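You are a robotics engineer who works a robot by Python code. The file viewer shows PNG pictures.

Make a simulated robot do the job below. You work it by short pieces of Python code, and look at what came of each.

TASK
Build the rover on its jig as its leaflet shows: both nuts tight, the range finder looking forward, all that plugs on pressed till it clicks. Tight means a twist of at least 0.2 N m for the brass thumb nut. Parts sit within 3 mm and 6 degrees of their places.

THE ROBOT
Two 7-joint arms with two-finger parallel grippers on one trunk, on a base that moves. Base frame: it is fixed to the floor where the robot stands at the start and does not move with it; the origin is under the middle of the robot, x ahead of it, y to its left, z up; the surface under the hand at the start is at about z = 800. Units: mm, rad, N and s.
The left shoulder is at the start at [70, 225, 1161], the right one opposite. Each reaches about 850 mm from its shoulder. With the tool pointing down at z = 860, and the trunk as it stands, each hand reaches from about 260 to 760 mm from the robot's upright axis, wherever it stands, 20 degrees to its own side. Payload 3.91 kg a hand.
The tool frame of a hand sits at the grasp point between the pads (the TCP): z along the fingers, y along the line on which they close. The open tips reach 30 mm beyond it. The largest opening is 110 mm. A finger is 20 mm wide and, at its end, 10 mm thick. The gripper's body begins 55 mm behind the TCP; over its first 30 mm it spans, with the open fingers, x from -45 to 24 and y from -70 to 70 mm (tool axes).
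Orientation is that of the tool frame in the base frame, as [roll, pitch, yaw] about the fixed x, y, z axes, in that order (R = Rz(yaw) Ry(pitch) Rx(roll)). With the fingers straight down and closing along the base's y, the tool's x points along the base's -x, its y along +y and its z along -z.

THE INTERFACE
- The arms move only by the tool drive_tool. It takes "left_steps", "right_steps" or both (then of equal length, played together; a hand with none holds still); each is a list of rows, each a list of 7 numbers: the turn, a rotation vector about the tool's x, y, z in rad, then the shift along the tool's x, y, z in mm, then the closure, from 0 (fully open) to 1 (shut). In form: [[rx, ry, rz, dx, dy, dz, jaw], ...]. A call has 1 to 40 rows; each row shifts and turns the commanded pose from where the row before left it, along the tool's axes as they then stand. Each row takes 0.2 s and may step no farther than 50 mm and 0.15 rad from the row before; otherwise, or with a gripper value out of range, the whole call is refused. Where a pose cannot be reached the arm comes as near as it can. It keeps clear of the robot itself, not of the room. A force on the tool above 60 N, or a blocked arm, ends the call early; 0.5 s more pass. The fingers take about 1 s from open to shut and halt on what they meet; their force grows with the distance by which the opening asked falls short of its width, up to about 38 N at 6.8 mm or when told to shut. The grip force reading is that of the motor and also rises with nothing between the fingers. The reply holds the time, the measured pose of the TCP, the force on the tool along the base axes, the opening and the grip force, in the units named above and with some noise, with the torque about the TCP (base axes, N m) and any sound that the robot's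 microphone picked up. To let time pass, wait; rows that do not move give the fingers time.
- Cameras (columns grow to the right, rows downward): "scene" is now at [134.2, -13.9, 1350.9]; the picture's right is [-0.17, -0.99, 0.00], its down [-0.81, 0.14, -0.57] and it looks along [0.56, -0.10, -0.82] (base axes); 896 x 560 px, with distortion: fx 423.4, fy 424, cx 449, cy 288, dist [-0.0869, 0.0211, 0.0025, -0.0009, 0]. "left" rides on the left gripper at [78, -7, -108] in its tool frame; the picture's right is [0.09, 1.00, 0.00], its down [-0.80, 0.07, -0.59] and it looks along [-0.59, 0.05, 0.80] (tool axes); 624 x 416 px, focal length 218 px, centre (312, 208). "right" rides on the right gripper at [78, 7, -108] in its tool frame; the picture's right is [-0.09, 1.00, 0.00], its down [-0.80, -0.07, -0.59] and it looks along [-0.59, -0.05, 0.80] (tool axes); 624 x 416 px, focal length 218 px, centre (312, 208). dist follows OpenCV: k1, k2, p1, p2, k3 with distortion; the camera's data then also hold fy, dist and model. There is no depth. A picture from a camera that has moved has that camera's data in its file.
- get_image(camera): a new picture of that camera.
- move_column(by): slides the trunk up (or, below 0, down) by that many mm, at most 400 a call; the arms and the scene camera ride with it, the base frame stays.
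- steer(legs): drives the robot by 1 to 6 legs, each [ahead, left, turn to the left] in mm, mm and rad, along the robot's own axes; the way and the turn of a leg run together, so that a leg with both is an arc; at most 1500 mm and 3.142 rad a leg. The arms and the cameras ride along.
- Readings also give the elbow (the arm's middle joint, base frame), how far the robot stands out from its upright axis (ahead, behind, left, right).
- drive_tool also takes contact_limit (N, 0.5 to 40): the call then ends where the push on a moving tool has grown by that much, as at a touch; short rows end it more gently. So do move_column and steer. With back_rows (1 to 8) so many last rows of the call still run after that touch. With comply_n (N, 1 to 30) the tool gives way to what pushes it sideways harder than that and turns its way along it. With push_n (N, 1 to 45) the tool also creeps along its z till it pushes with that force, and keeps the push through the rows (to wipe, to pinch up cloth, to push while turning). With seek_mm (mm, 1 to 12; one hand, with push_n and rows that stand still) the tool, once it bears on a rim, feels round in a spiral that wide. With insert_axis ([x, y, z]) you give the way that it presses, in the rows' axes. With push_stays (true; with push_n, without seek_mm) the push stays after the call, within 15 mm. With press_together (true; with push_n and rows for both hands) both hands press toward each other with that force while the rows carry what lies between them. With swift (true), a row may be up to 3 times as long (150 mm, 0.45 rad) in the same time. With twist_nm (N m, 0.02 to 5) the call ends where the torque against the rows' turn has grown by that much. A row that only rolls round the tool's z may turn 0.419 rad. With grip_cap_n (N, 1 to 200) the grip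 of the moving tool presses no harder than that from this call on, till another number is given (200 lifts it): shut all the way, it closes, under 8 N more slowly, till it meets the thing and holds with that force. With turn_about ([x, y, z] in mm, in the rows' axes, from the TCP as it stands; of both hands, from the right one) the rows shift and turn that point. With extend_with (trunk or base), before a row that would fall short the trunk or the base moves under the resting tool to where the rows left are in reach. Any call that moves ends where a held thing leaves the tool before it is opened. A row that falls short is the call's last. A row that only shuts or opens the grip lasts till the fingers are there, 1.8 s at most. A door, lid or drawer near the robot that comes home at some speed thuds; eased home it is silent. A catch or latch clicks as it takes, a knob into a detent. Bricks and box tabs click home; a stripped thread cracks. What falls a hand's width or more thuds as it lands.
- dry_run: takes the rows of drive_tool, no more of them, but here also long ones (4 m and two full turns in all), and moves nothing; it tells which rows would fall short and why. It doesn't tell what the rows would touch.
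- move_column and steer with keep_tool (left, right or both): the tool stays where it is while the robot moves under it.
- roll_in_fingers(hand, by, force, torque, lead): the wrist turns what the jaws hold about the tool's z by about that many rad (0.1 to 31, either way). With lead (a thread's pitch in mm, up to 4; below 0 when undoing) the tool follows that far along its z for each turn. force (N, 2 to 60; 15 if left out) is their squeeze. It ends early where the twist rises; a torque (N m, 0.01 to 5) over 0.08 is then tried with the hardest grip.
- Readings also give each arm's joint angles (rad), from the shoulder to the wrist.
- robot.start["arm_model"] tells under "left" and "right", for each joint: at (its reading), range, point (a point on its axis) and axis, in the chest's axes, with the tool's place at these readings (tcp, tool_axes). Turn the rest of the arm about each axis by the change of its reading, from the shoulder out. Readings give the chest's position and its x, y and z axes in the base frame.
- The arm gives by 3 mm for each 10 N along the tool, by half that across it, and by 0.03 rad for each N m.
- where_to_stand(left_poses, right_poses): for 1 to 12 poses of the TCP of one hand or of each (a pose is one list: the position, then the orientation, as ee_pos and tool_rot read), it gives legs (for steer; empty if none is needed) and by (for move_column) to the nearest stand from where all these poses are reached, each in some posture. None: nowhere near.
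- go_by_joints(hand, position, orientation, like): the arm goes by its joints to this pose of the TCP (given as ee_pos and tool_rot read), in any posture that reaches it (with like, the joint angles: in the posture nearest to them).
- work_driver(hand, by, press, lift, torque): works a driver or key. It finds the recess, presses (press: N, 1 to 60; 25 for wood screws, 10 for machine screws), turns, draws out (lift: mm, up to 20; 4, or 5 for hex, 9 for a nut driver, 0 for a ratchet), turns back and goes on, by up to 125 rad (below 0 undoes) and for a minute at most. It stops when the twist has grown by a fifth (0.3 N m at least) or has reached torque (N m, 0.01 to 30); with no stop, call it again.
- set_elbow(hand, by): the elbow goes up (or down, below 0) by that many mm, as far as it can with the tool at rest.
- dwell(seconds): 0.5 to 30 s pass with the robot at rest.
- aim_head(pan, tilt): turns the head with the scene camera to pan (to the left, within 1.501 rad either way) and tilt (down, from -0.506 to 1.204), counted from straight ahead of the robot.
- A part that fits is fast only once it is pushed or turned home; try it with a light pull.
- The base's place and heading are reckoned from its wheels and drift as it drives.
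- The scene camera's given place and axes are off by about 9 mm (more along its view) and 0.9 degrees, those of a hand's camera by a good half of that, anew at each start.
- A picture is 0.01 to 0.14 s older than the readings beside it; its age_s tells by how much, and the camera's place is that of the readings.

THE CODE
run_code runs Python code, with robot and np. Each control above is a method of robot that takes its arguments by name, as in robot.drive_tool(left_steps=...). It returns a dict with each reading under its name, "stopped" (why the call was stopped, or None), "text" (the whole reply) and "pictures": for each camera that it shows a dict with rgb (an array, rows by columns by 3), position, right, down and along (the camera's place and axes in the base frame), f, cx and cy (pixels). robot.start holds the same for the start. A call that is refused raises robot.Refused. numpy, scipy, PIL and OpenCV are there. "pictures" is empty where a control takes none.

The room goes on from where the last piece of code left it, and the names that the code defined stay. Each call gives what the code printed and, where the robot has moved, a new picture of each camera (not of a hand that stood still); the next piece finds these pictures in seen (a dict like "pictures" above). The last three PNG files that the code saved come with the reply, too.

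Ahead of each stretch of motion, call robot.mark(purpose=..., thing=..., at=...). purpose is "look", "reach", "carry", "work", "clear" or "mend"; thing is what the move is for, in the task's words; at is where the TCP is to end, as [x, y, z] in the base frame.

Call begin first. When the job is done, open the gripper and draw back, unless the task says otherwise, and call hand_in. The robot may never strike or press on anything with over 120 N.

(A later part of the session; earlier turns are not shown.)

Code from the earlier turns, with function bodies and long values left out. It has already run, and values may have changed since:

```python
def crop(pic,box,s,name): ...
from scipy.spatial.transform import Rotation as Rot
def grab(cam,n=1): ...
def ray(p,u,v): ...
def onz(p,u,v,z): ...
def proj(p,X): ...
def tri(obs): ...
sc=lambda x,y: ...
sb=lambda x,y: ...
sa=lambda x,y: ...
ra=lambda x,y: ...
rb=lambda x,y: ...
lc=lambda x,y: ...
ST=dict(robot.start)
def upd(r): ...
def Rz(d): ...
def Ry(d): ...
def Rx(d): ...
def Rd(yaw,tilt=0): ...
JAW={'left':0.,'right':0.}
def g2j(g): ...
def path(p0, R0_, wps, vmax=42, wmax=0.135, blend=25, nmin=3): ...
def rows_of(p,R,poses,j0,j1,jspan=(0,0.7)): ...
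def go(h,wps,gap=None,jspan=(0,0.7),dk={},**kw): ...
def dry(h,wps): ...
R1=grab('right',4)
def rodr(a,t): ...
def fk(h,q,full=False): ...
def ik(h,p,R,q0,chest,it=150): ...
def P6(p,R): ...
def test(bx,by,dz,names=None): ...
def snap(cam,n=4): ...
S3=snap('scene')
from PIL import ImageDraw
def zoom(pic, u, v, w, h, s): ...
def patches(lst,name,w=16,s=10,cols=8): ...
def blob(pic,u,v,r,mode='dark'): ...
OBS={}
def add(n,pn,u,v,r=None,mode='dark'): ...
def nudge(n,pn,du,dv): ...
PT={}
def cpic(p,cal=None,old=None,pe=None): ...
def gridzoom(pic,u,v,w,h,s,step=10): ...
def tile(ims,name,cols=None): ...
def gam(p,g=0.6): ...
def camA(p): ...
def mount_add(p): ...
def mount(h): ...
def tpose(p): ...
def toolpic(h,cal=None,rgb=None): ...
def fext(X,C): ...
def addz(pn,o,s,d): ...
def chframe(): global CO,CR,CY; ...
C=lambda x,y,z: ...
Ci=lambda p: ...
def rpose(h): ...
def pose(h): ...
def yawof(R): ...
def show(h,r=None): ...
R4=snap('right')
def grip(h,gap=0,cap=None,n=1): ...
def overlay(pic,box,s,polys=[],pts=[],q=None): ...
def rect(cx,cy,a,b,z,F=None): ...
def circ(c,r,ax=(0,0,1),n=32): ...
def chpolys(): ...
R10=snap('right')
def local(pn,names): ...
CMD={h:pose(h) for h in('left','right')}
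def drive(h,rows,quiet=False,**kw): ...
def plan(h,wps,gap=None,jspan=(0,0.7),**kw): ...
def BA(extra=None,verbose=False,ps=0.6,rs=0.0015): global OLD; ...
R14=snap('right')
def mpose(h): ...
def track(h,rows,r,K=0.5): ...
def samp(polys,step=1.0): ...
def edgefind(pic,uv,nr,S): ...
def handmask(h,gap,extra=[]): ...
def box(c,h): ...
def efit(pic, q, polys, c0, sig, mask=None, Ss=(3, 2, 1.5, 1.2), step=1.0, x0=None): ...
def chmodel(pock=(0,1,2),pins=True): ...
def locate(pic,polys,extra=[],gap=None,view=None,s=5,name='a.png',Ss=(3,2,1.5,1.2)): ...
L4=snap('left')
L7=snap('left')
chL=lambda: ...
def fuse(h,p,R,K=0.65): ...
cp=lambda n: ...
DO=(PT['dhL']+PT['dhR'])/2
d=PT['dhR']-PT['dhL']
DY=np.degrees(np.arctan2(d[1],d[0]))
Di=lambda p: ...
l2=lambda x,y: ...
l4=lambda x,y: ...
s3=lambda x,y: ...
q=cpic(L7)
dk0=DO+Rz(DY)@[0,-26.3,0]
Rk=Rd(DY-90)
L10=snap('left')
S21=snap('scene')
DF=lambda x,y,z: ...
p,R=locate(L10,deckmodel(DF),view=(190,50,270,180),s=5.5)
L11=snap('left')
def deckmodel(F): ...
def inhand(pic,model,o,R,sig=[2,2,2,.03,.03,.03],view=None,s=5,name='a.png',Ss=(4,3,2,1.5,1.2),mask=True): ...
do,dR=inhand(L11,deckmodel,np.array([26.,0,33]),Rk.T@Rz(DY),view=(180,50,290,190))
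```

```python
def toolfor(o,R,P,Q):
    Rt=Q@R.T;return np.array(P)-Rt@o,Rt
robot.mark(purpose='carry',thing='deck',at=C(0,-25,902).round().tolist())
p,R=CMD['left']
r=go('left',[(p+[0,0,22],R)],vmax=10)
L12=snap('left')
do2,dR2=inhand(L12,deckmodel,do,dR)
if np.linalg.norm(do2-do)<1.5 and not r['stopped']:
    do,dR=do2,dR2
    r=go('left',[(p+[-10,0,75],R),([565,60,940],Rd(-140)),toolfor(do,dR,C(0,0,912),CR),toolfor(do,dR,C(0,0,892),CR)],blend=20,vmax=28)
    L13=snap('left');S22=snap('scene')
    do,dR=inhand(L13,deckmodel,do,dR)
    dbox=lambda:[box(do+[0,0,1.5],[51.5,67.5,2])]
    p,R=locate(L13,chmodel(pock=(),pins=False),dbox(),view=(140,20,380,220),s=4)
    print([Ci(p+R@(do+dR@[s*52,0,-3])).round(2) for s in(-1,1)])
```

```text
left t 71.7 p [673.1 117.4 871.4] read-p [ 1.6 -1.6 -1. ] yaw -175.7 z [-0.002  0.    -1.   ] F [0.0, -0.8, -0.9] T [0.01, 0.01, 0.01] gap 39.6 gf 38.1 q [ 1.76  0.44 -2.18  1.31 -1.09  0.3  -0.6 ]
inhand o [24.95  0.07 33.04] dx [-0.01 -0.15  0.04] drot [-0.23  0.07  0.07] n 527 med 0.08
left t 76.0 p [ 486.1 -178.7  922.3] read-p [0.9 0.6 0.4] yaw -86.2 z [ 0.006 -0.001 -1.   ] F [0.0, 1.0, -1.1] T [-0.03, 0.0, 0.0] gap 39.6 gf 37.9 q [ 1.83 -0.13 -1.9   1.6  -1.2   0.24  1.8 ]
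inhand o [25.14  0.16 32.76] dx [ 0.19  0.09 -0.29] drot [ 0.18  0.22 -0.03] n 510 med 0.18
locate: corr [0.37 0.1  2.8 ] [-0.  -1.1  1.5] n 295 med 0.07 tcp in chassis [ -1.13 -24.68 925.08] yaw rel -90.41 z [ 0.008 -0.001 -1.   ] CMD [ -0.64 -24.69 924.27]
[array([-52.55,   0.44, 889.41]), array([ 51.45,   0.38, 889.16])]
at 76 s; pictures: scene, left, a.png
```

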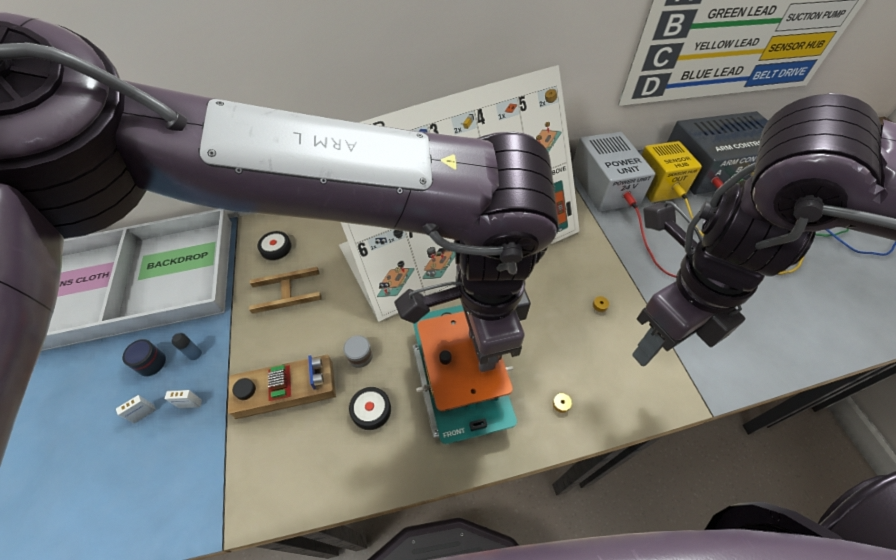

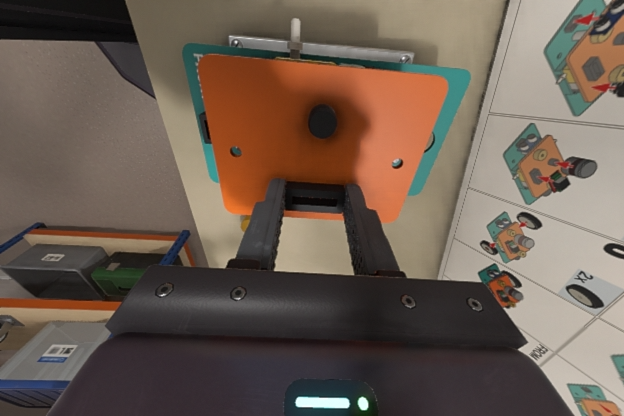

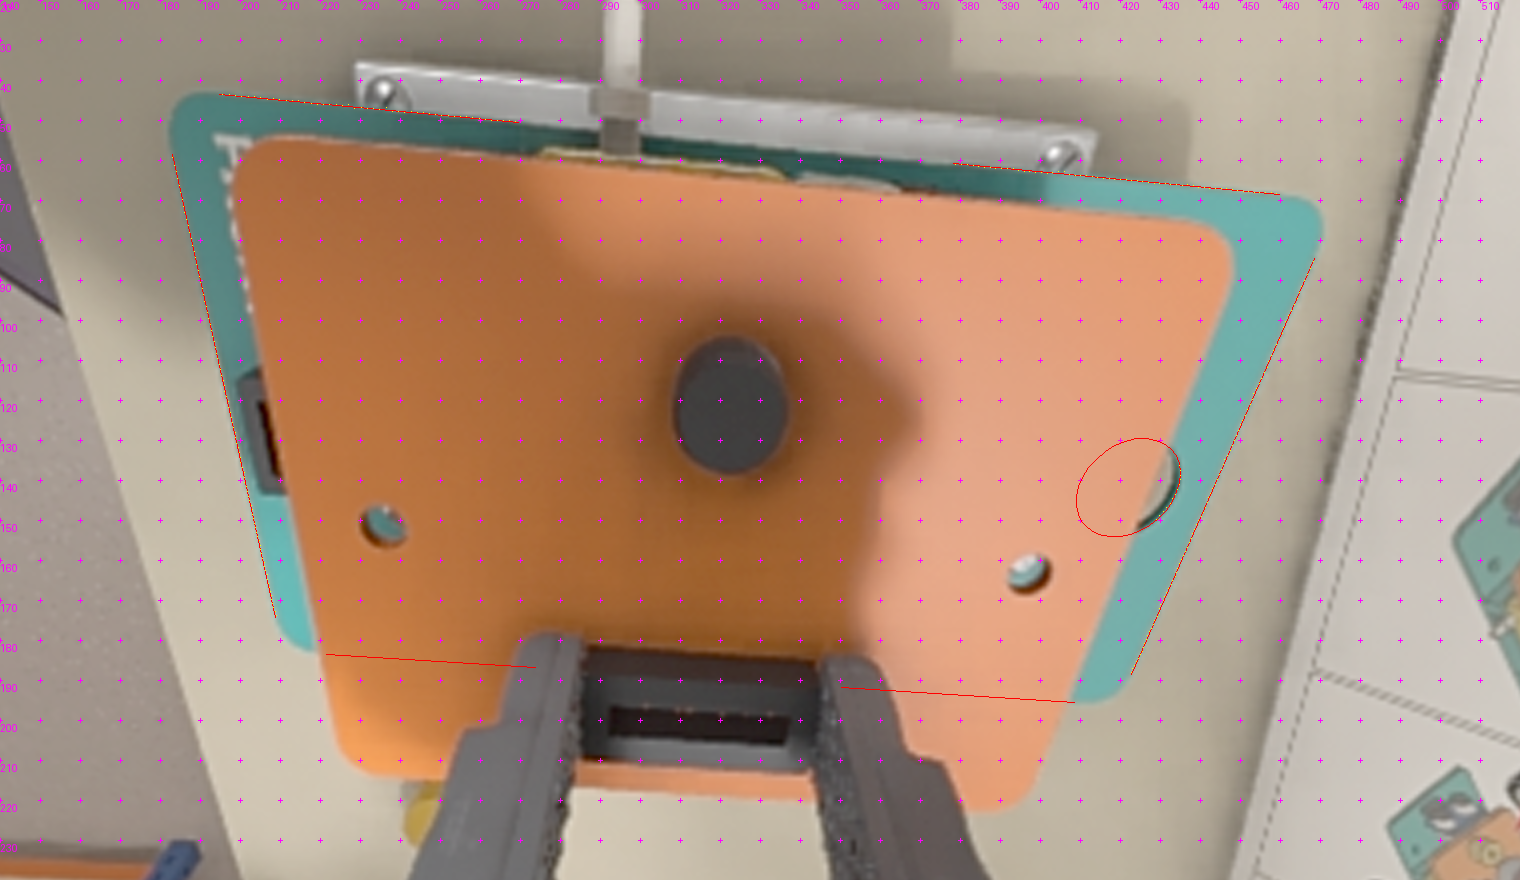

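```python
fuse('left',p,R)
r=go('left',[toolfor(do,dR,C(0,0,890),CR),toolfor(do,dR,C(0,0,867),CR)],vmax=3,blend=1,dk=dict(contact_limit=4))
L14=snap('left')
do,dR=inhand(L14,deckmodel,do,dR)
p,R=locate(L14,chmodel(pock=(),pins=False),dbox(),view=(140,20,380,220),s=4)
print([Ci(p+R@(do+dR@[s*52,0,-3])).round(2) for s in(-1,1)])
```

```text
left t 78.5 p [ 487.6 -180.6  903.3] read-p [ 1.   0.6 -1.6] yaw -86.1 z [ 0.006 -0.002 -1.   ] F [-0.6, 0.2, -0.5] T [-0.05, 0.08, -0.01] gap 39.6 gf 37.7 q [ 1.79 -0.14 -1.93  1.57 -1.18  0.21  1.78]
  STOPPED: stopped in row 10 (left hand): the force on the tool changed by as much as was asked; the commanded pose now lies on the row's line, as far along as the tool got
  | stopped in row 10 (left hand): the force on the tool changed by as much as was asked; the commanded pose now lies on the row's line, as far along as the tool got
inhand o [25.28  0.2  32.67] dx [ 0.14  0.04 -0.09] drot [ 0.2  -0.17  0.04] n 504 med 0.19
locate: corr [0.51 1.51 1.28] [-0.7 -0.9 -0.6] n 332 med 0.08 tcp in chassis [  0.43 -25.24 904.61] yaw rel -90.45 z [ 0.007 -0.003 -1.   ] CMD [  0.35 -26.46 902.52]
[array([-50.97,   0.05, 869.21]), array([ 53.03,  -0.17, 868.52])]
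at 79 s; pictures: scene, left, a.png
```

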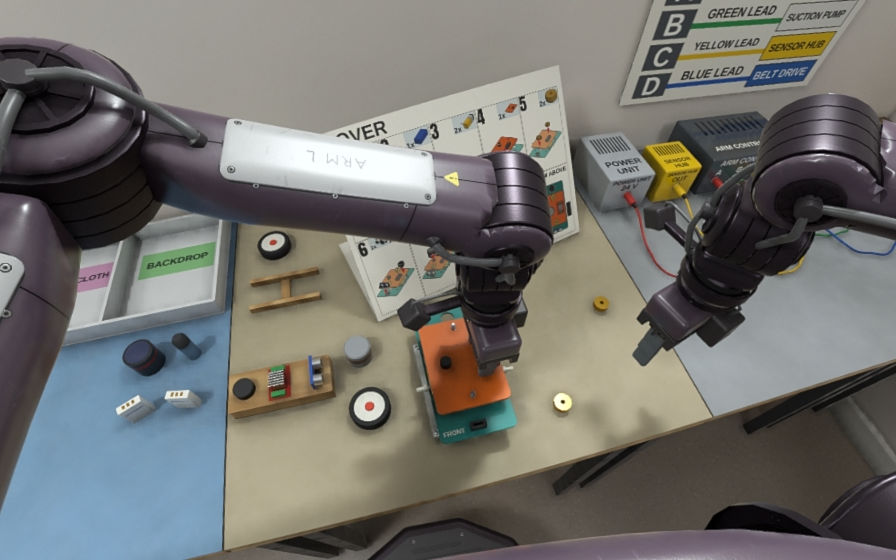

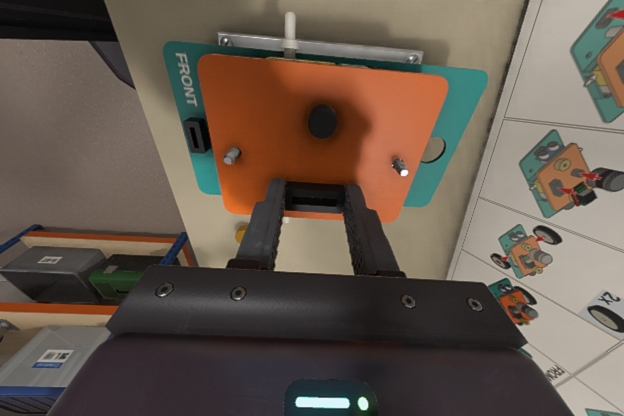

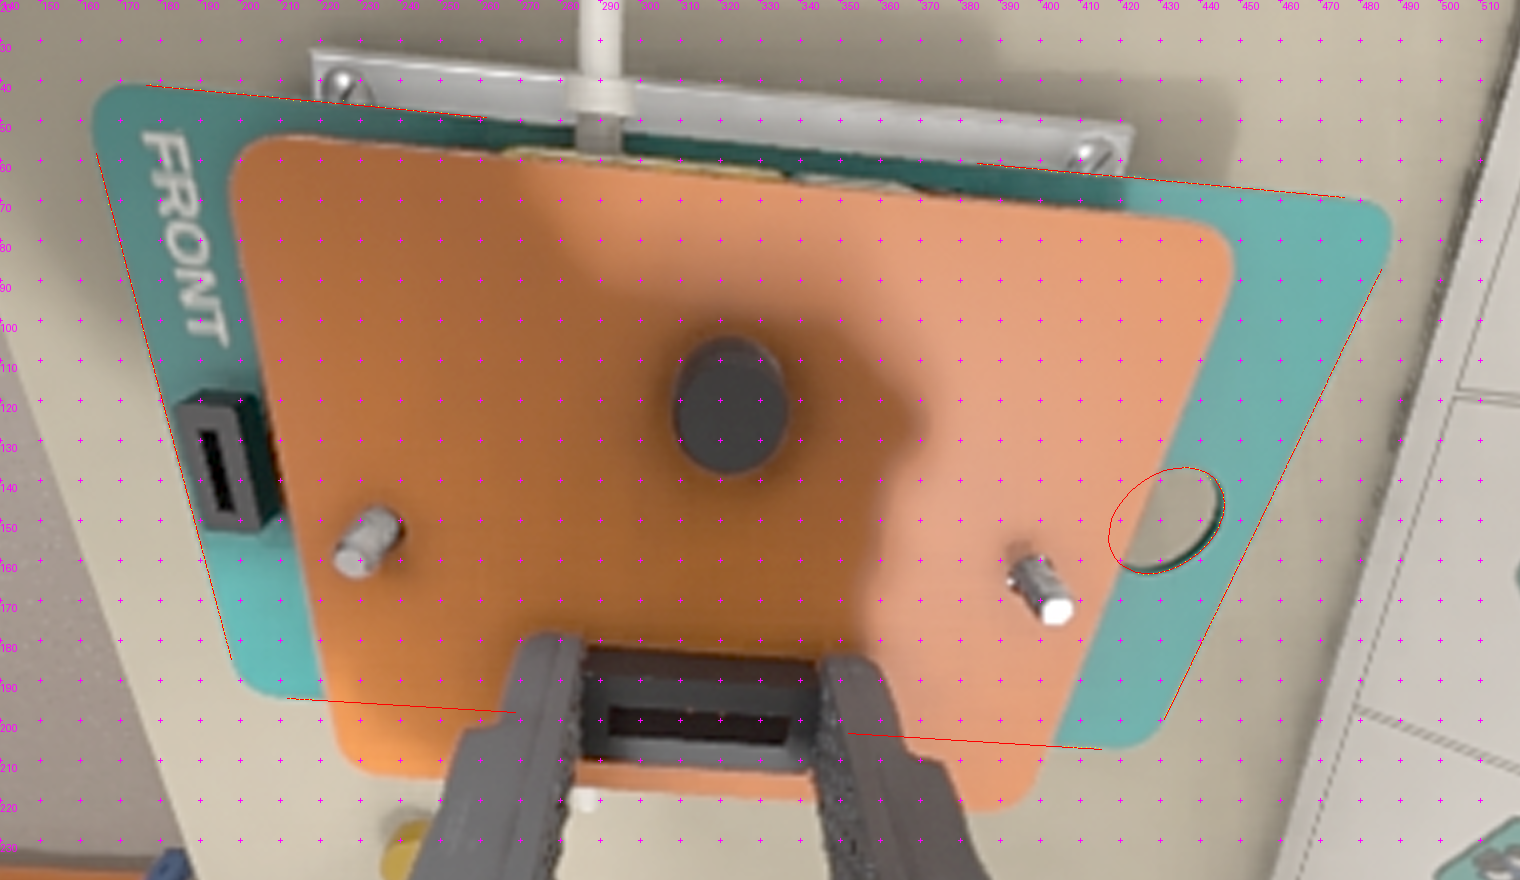

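```python
fuse('left',p,R,0.9)
r=go('left',[toolfor(do,dR,C(0,0,868.3),CR)],vmax=2,dk=dict(contact_limit=5))
robot.mark(purpose='clear',thing='deck',at=[520,62,960])
r=grip('left',gap=50)
L15=snap('left')
do,dR=inhand(L15,deckmodel,do,dR)
p,R=locate(L15,chmodel(pock=(),pins=False),dbox())
print([Ci(p+R@(do+dR@a)).round(2) for a in([-52,0,0],[52,0,0],[0,50,0],[0,-50,0])])
tile([gridzoom(L4,240,80,150,90,9)],'a.png');tile([gridzoom(S3,220,340,130,85,9)],'b.png');tile([gridzoom(R1,535,185,89,70,8),gridzoom(R10,0,55,89,100,8)],'c.png')
```

```text
left t 79.7 p [ 488.3 -179.8  902.4] read-p [ 0.2 -0.7 -0.5] yaw -85.9 z [ 0.011  0.    -1.   ] F [-0.5, 1.2, -0.6] T [0.02, 0.08, -0.01] gap 39.6 gf 37.9 q [ 1.79 -0.14 -1.93  1.57 -1.18  0.2   1.79]
  STOPPED: stopped in row 3 (left hand): the force on the tool changed by as much as was asked; the commanded pose now lies on the row's line, as far along as the tool got
  | stopped in row 3 (left hand): the force on the tool changed by as much as was asked; the commanded pose now lies on the row's line, as far along as the tool got
left t 80.7 p [ 488.5 -181.7  902.4] read-p [ 0.   1.2 -0.2] yaw -86.0 z [ 0.014 -0.006 -1.   ] F [0.5, -0.3, -0.1] T [0.0, -0.02, -0.02] gap 50.4 gf 0.0 q [ 1.79 -0.14 -1.93  1.58 -1.18  0.2   1.79]
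  | left_mean force: [-0.08, 0.78, 0.59]
  | right_mean force: [0.18, -0.23, -0.21]
inhand o [26.06  0.27 32.63] dx [ 0.78  0.07 -0.04] drot [ 0.34  0.49 -0.  ] n 504 med 0.18
locate: corr [-0.81  1.64  2.07] [-0.4 -0.2 -1.8] n 333 med 0.08 tcp in chassis [ -0.04 -26.23 904.45] yaw rel -90.38 z [ 0.014 -0.007 -1.   ] CMD [  0.67 -26.65 902.2 ]
[array([-51.16,  -0.39, 871.94]), array([ 52.84,  -0.47, 871.32]), array([  0.88,  49.57, 871.93]), array([  0.8 , -50.43, 871.33])]
at 81 s; pictures: scene, left, a.png, b.png, c.png
```

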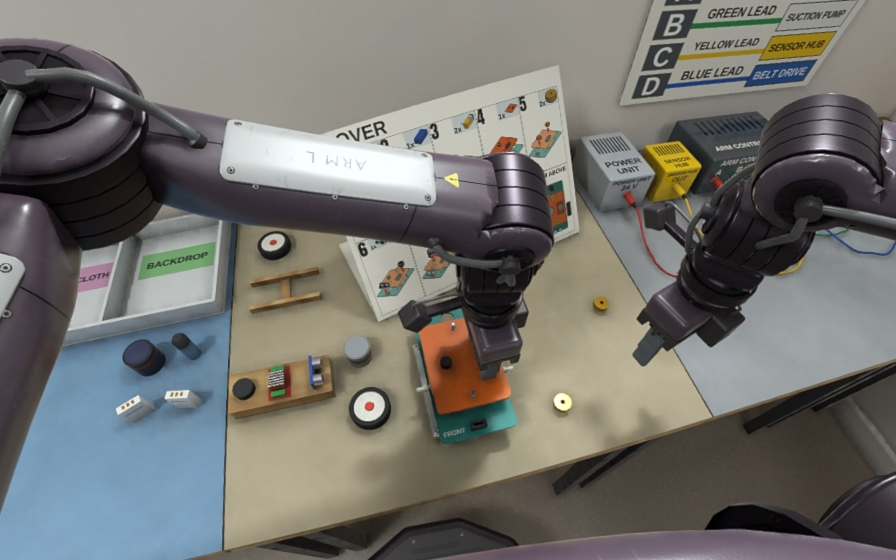

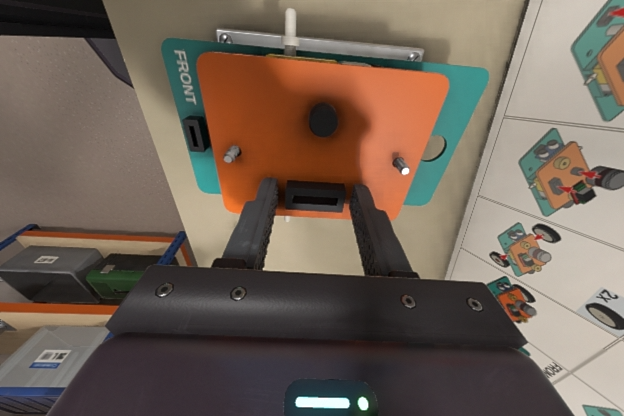

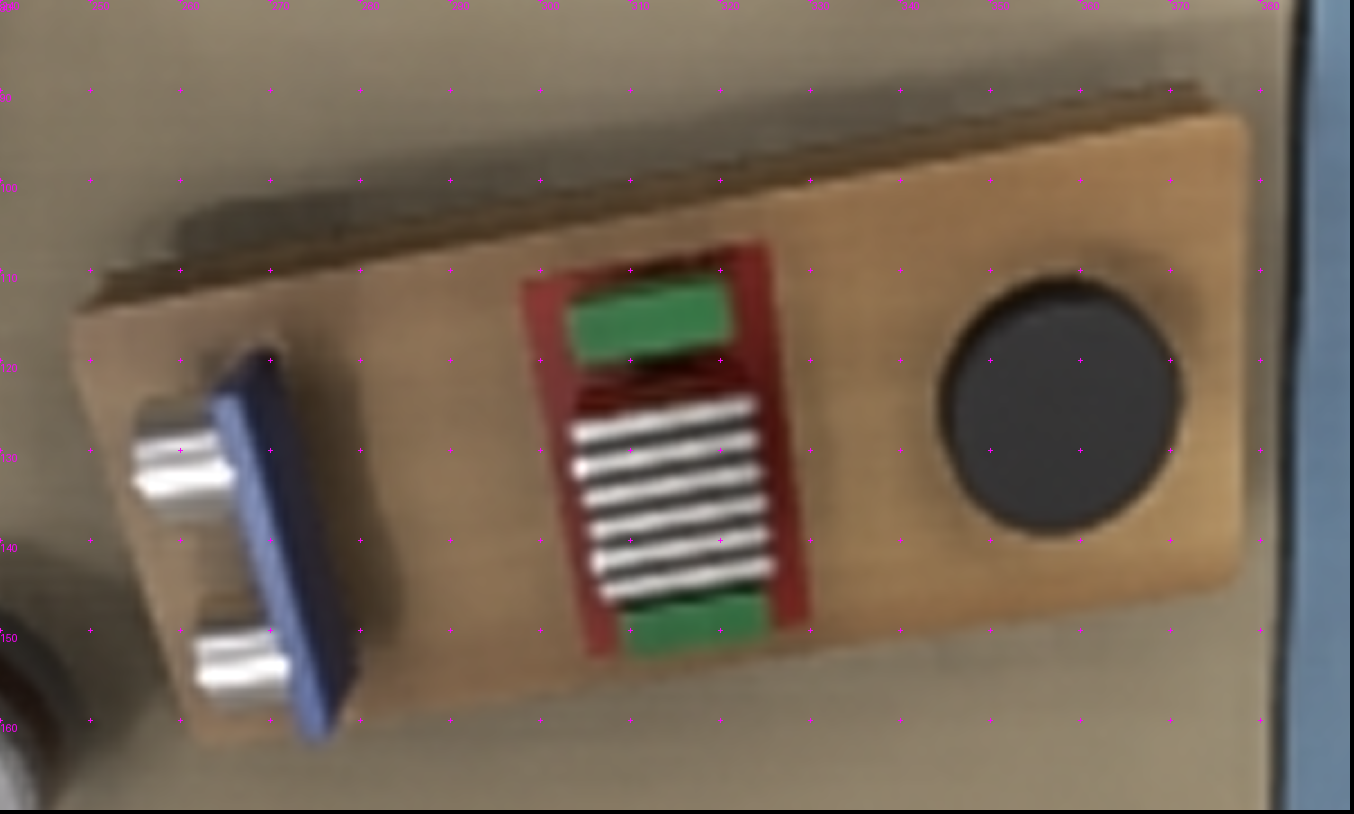

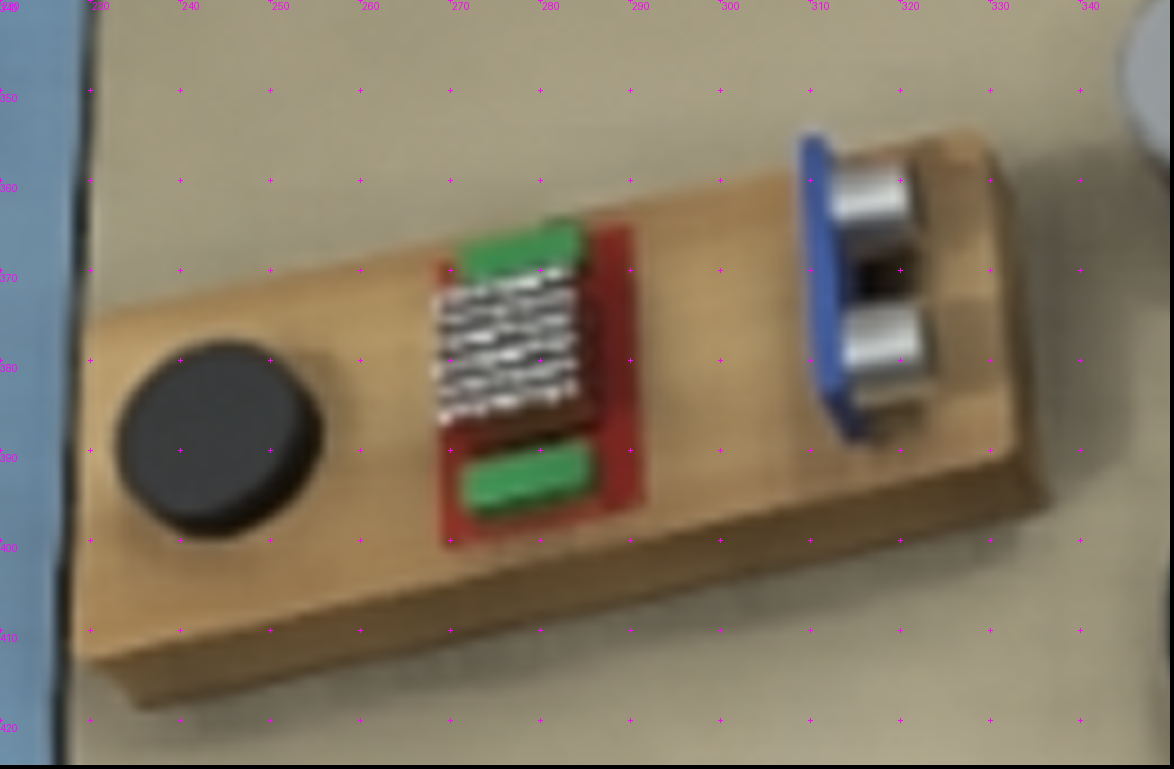

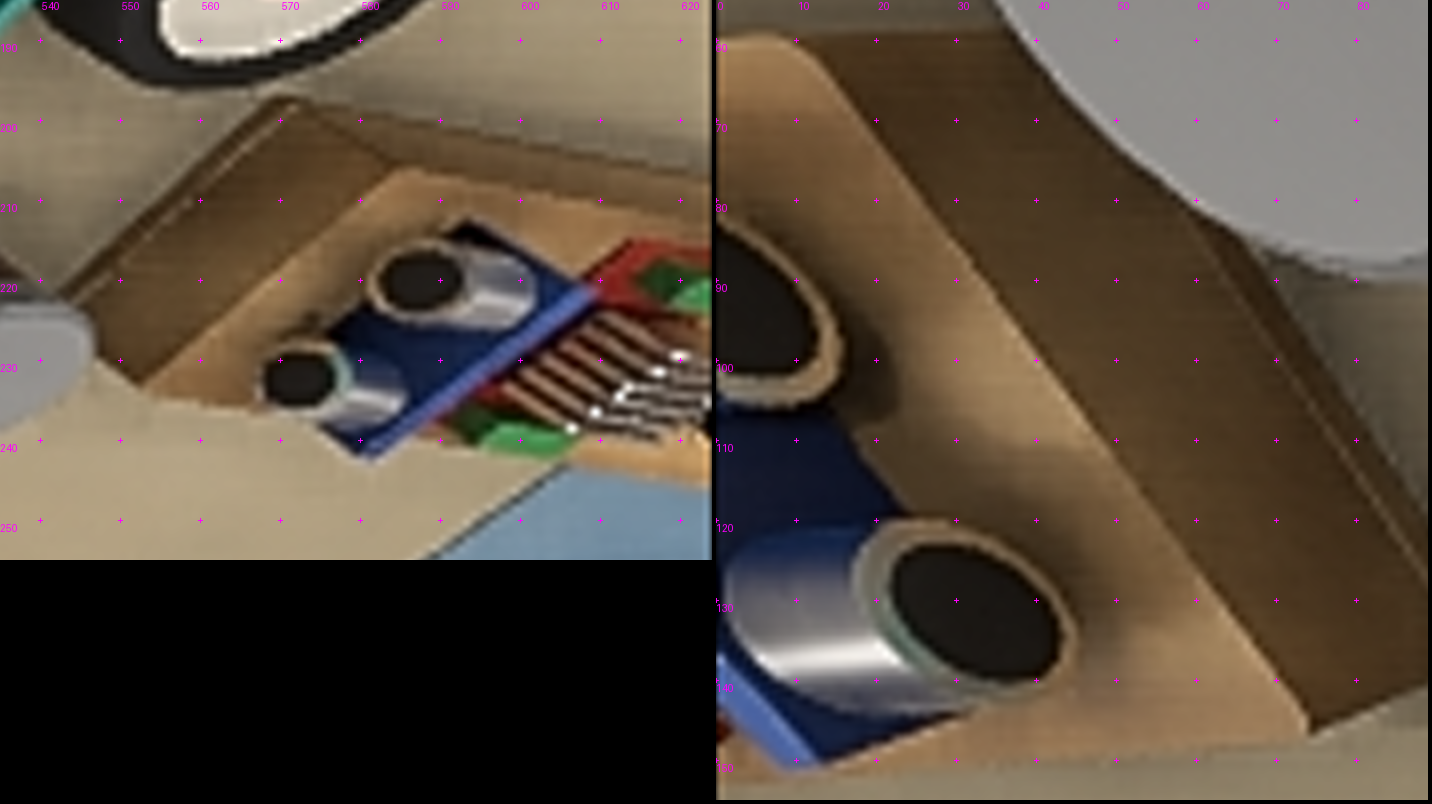

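```python
def drive2(rl,rr,**kw):
    n=max(len(rl),len(rr));rl=rl+[[0,0,0,0,0,0,rl[-1][6]]]*(n-len(rl));rr=rr+[[0,0,0,0,0,0,rr[-1][6]]]*(n-len(rr))
    assert n<=40,n
    r=upd(robot.drive_tool(left_steps=rl,right_steps=rr,**kw))
    for h,w in(('left',rl),('right',rr)): JAW[h]=w[-1][6];track(h,w,r)
    show('left');show('right',r);return r
still=lambda h,n:[[0,0,0,0,0,0,JAW[h]]]*n
R20=snap('right')
print(PT['nutA'],PT['nutB'])
p,R=CMD['left']
rl=plan('left',[(p+[0,0,50],R),([520,95,955],Rd(-85.6))],gap=62,jspan=(0.3,0.9))
nA=PT['nutA']
rr=still('right',5)+plan('right',[([nA[0]+5,nA[1]-25,900],Rd(184)),([nA[0],nA[1],862],Rd(180))],vmax=32)
robot.mark(purpose='reach',thing='brass thumb nut',at=[*nA[:2].round(),832])
r=drive2(rl,rr)
R21=snap('right');L16=snap('left');S23=snap('scene')
tile([gridzoom(gam(R20),0,0,160,120,5),gridzoom(gam(R21),0,0,140,170,5)],'a.png')
overlay(R21,(240,110,130,100),8,[circ(nA,13),circ(nA-[0,0,15],13)],[nA]).save('b.png')
```

```text
[ 423.677 -292.174  813.052] [ 576.829 -412.596  813.124]
left t 83.5 p [520.1  96.6 954.3] read-p [-0.7  0.9 -0.3] yaw -85.5 z [ 0.004 -0.006 -1.   ] F [-0.3, 0.3, -0.5] T [0.0, 0.01, -0.02] gap 62.5 gf 0.1 q [ 2.02  0.75 -2.07  2.08 -1.25  0.19  1.36]
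right t 83.5 p [ 423.8 -292.1  862.5] read-p [ 1.1  0.5 -1.1] yaw 180.0 z [-0.003 -0.001 -1.   ] F [0.1, 0.4, 0.2] T [-0.02, 0.0, 0.01] gap 46.7 gf 0.2 q [ 1.8   1.01 -2.18  2.31 -1.18 -0.19 -0.35]
at 83 s; pictures: scene, right, left, a.png, b.png
```

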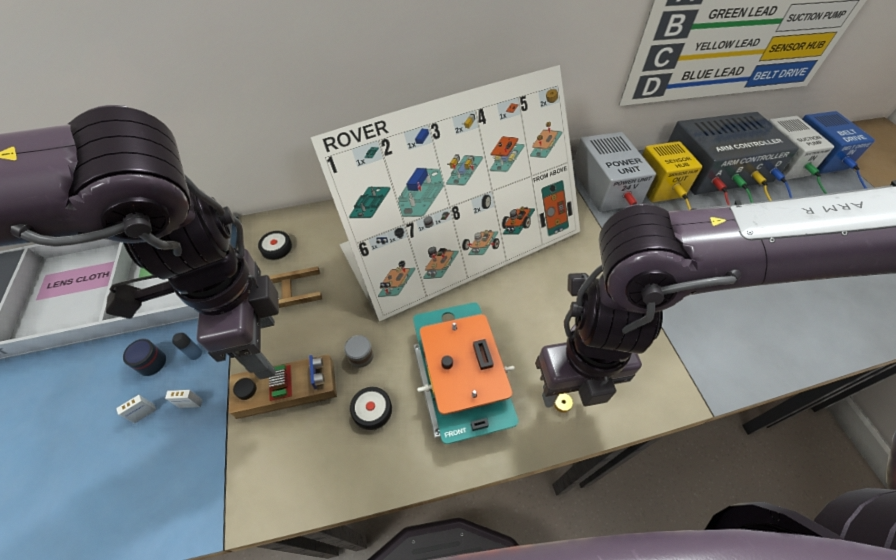

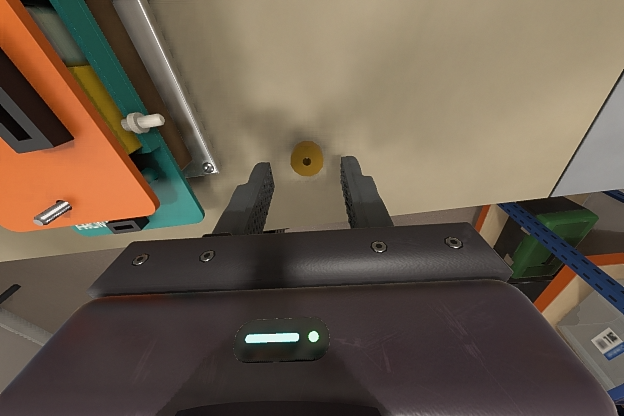

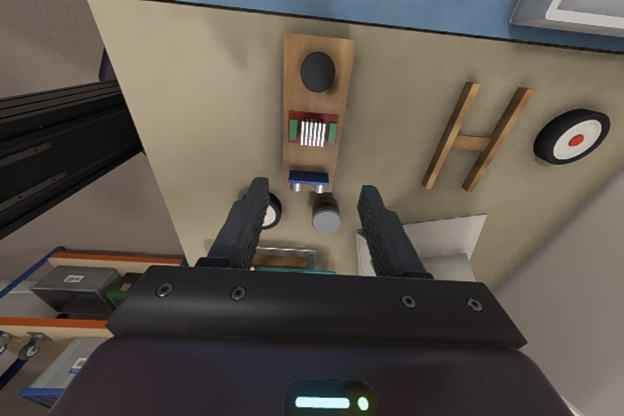

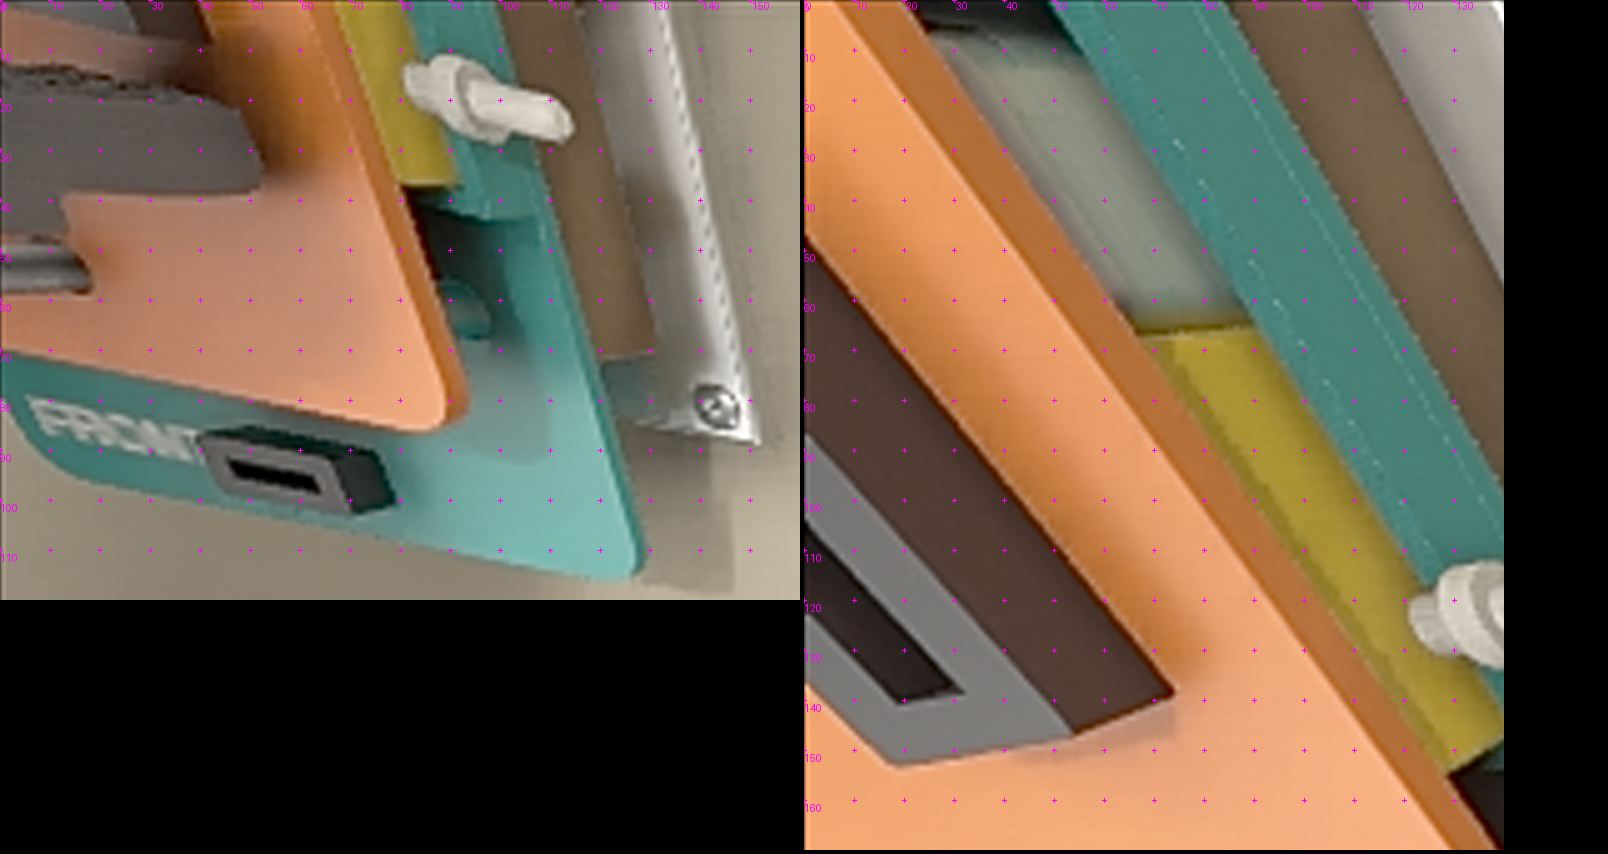

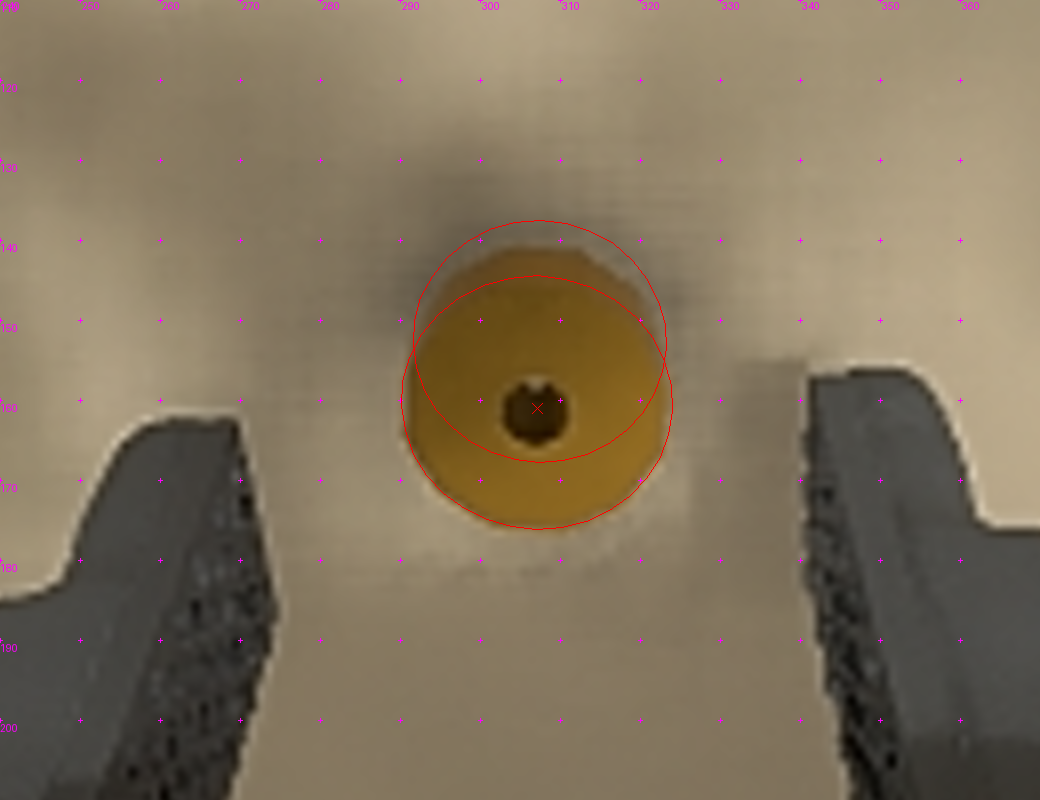

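```python
add('nutA','R21',307,161.5,7)
e=onz(cpic(R21),*OBS[('nutA','R21')],nA[2])-nA;o,R=tpose(R21);print(e);fuse('right',o-e,R)
r=go('right',[([nA[0],nA[1],834],Rd(180))],gap=38,vmax=12)
r=grip('right',n=2)
R22=snap('right')
def nutmodel(F):
    n=F(0,0,1)-F(0,0,0);return [circ(F(0,0,0),3.1,n,16),circ(F(0,0,0),12.5,n)]
no,nR=inhand(R22,nutmodel,np.array([0,0,21.]),np.diag([-1.,1,-1]),sig=[2,1,1,.01,.01,.01],view=(260,130,90,90),s=8)
tile([gridzoom(gam(R4),70,165,70,60,8),gridzoom(gam(R14),445,100,80,65,8)],'b.png')
```

```text
[-0.646  0.25   0.   ]
right t 84.7 p [ 422.4 -292.9  834.6] read-p [ 1.8  1.8 -0.6] yaw -180.0 z [-0.006 -0.001 -1.   ] F [0.4, -0.7, -0.4] T [0.02, -0.01, 0.02] gap 37.5 gf 0.0 q [ 1.72  0.99 -2.21  2.26 -1.11 -0.25 -0.39]
right t 85.7 p [ 421.9 -291.   833.7] read-p [ 1.8 -0.  -1. ] yaw 179.9 z [ 0.002 -0.003 -1.   ] F [0.0, -0.6, -0.5] T [0.01, 0.04, 0.01] gap 24.3 gf 38.1 q [ 1.72  0.99 -2.21  2.26 -1.11 -0.26 -0.39]
  | left_mean force: [-0.06, -0.46, 0.19]
  | right_mean force: [0.12, 0.1, 0.02]
inhand o [ 0.57 -0.17 20.36] dx [ 0.57 -0.17 -0.64] drot [ 0.07 -0.22  0.  ] n 69 med 0.17
at 86 s; pictures: scene, right, a.png, b.png
```

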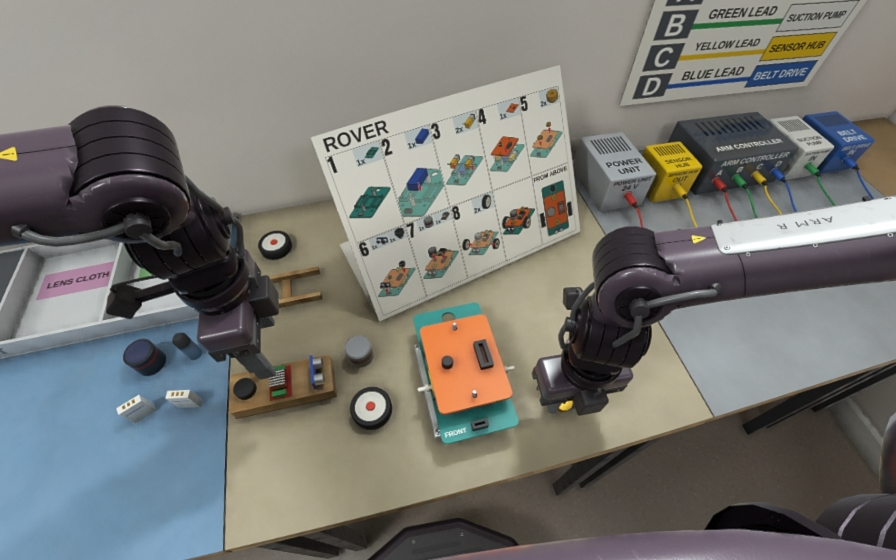

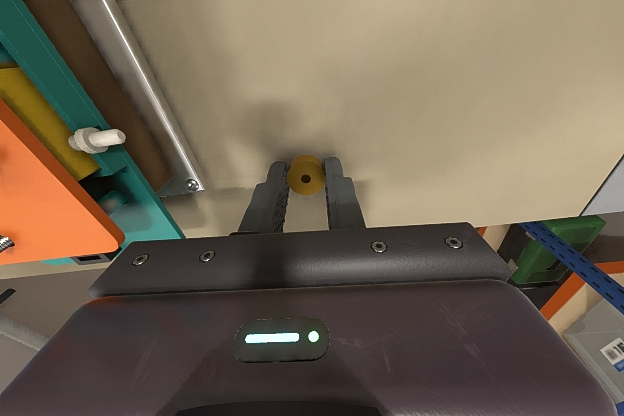

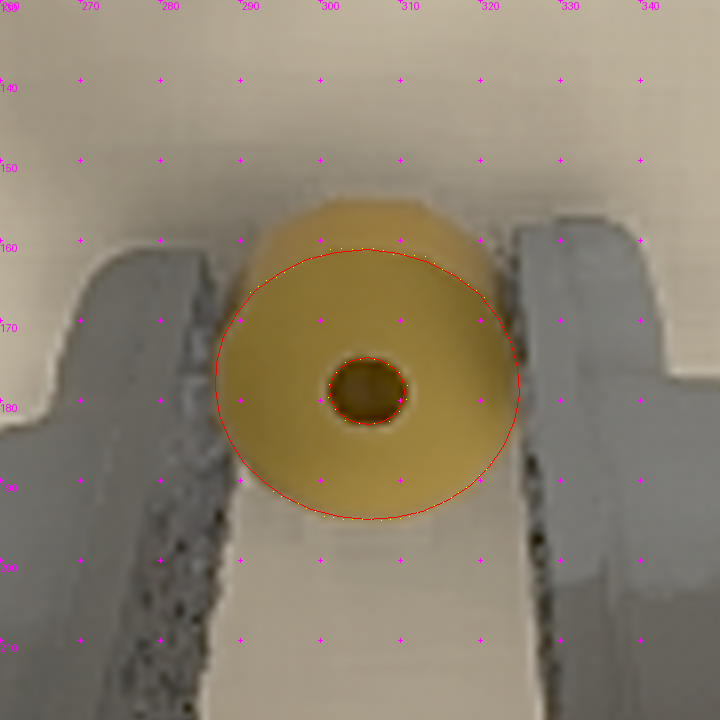

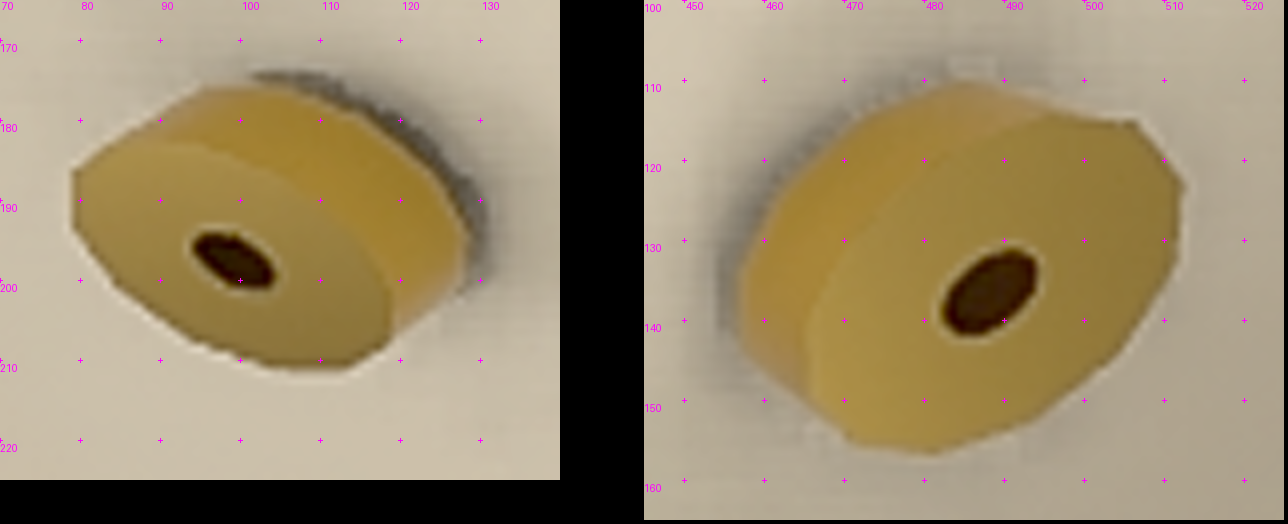

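```python
robot.mark(purpose='carry',thing='brass thumb nut',at=C(-52,0,918).round().tolist())
p,R=CMD['right'];Rn=Rd(330);off=Rn@[no[0],no[1],0]
r=go('right',[(p+[3,10,85],Rd(225)),(C(-52,-15,945),Rd(305)),(C(-52,0,940)-off,Rn),(C(-52,0,924)-off,Rn)],blend=15,vmax=28,wmax=0.148)
R23=snap('right')
DK=lambda x,y,z:C(x+0.8,y-0.3,z+871)
def full(): return chmodel(pock=(),pins=False)+deckmodel(DK)
def locate2(pic,extra=[],view=None,s=4,name='a.png',more=[]):
    o,R=tpose(pic);db=[[R.T@(C(*b)-o) for b in box([0.8,0,869],[67.5,51,2.5])]]
    return locate(pic,chmodel(pock=(),pins=False)+more,extra+db,view=view,s=s,name=name)
nb=[box([0,0,27],[14,14,8])]
p,R=locate2(R23,nb,view=(120,20,380,220))
p2,R2_=locate(R23,deckmodel(DK),nb,view=(120,20,380,220),s=4,name='b.png')
no,nR=inhand(R23,nutmodel,no,nR,sig=[1,1,.5,.01,.01,.01])
```

```text
right t 90.8 p [ 435.5 -157.7  923.4] read-p [-1.8  1.   0.2] yaw -29.8 z [-0.001 -0.002 -1.   ] F [0.4, -0.2, 0.1] T [0.01, 0.0, 0.01] gap 24.3 gf 38.1 q [ 1.95  0.48 -2.03  2.26 -1.15  0.08 -2.47]
locate: corr [-2.59  0.75  1.23] [-0.5  1.6  0.8] n 183 med 0.16 tcp in chassis [-52.91   0.93 924.59] yaw rel -34.08 z [-0.002 -0.003 -1.   ] CMD [-51.38   0.07 923.83]
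locate: corr [-0.96  0.89  0.45] [-0.3  0.1  1.3] n 189 med 0.21 tcp in chassis [-51.27   0.95 923.81] yaw rel -34.05 z [-0.001 -0.002 -1.   ] CMD [-51.38   0.07 923.83]
inhand o [ 0.6  -0.04 20.07] dx [ 0.04  0.13 -0.29] drot [ 0.   -0.35  0.  ] n 69 med 0.19
at 91 s; pictures: scene, right, a.png, b.png
```

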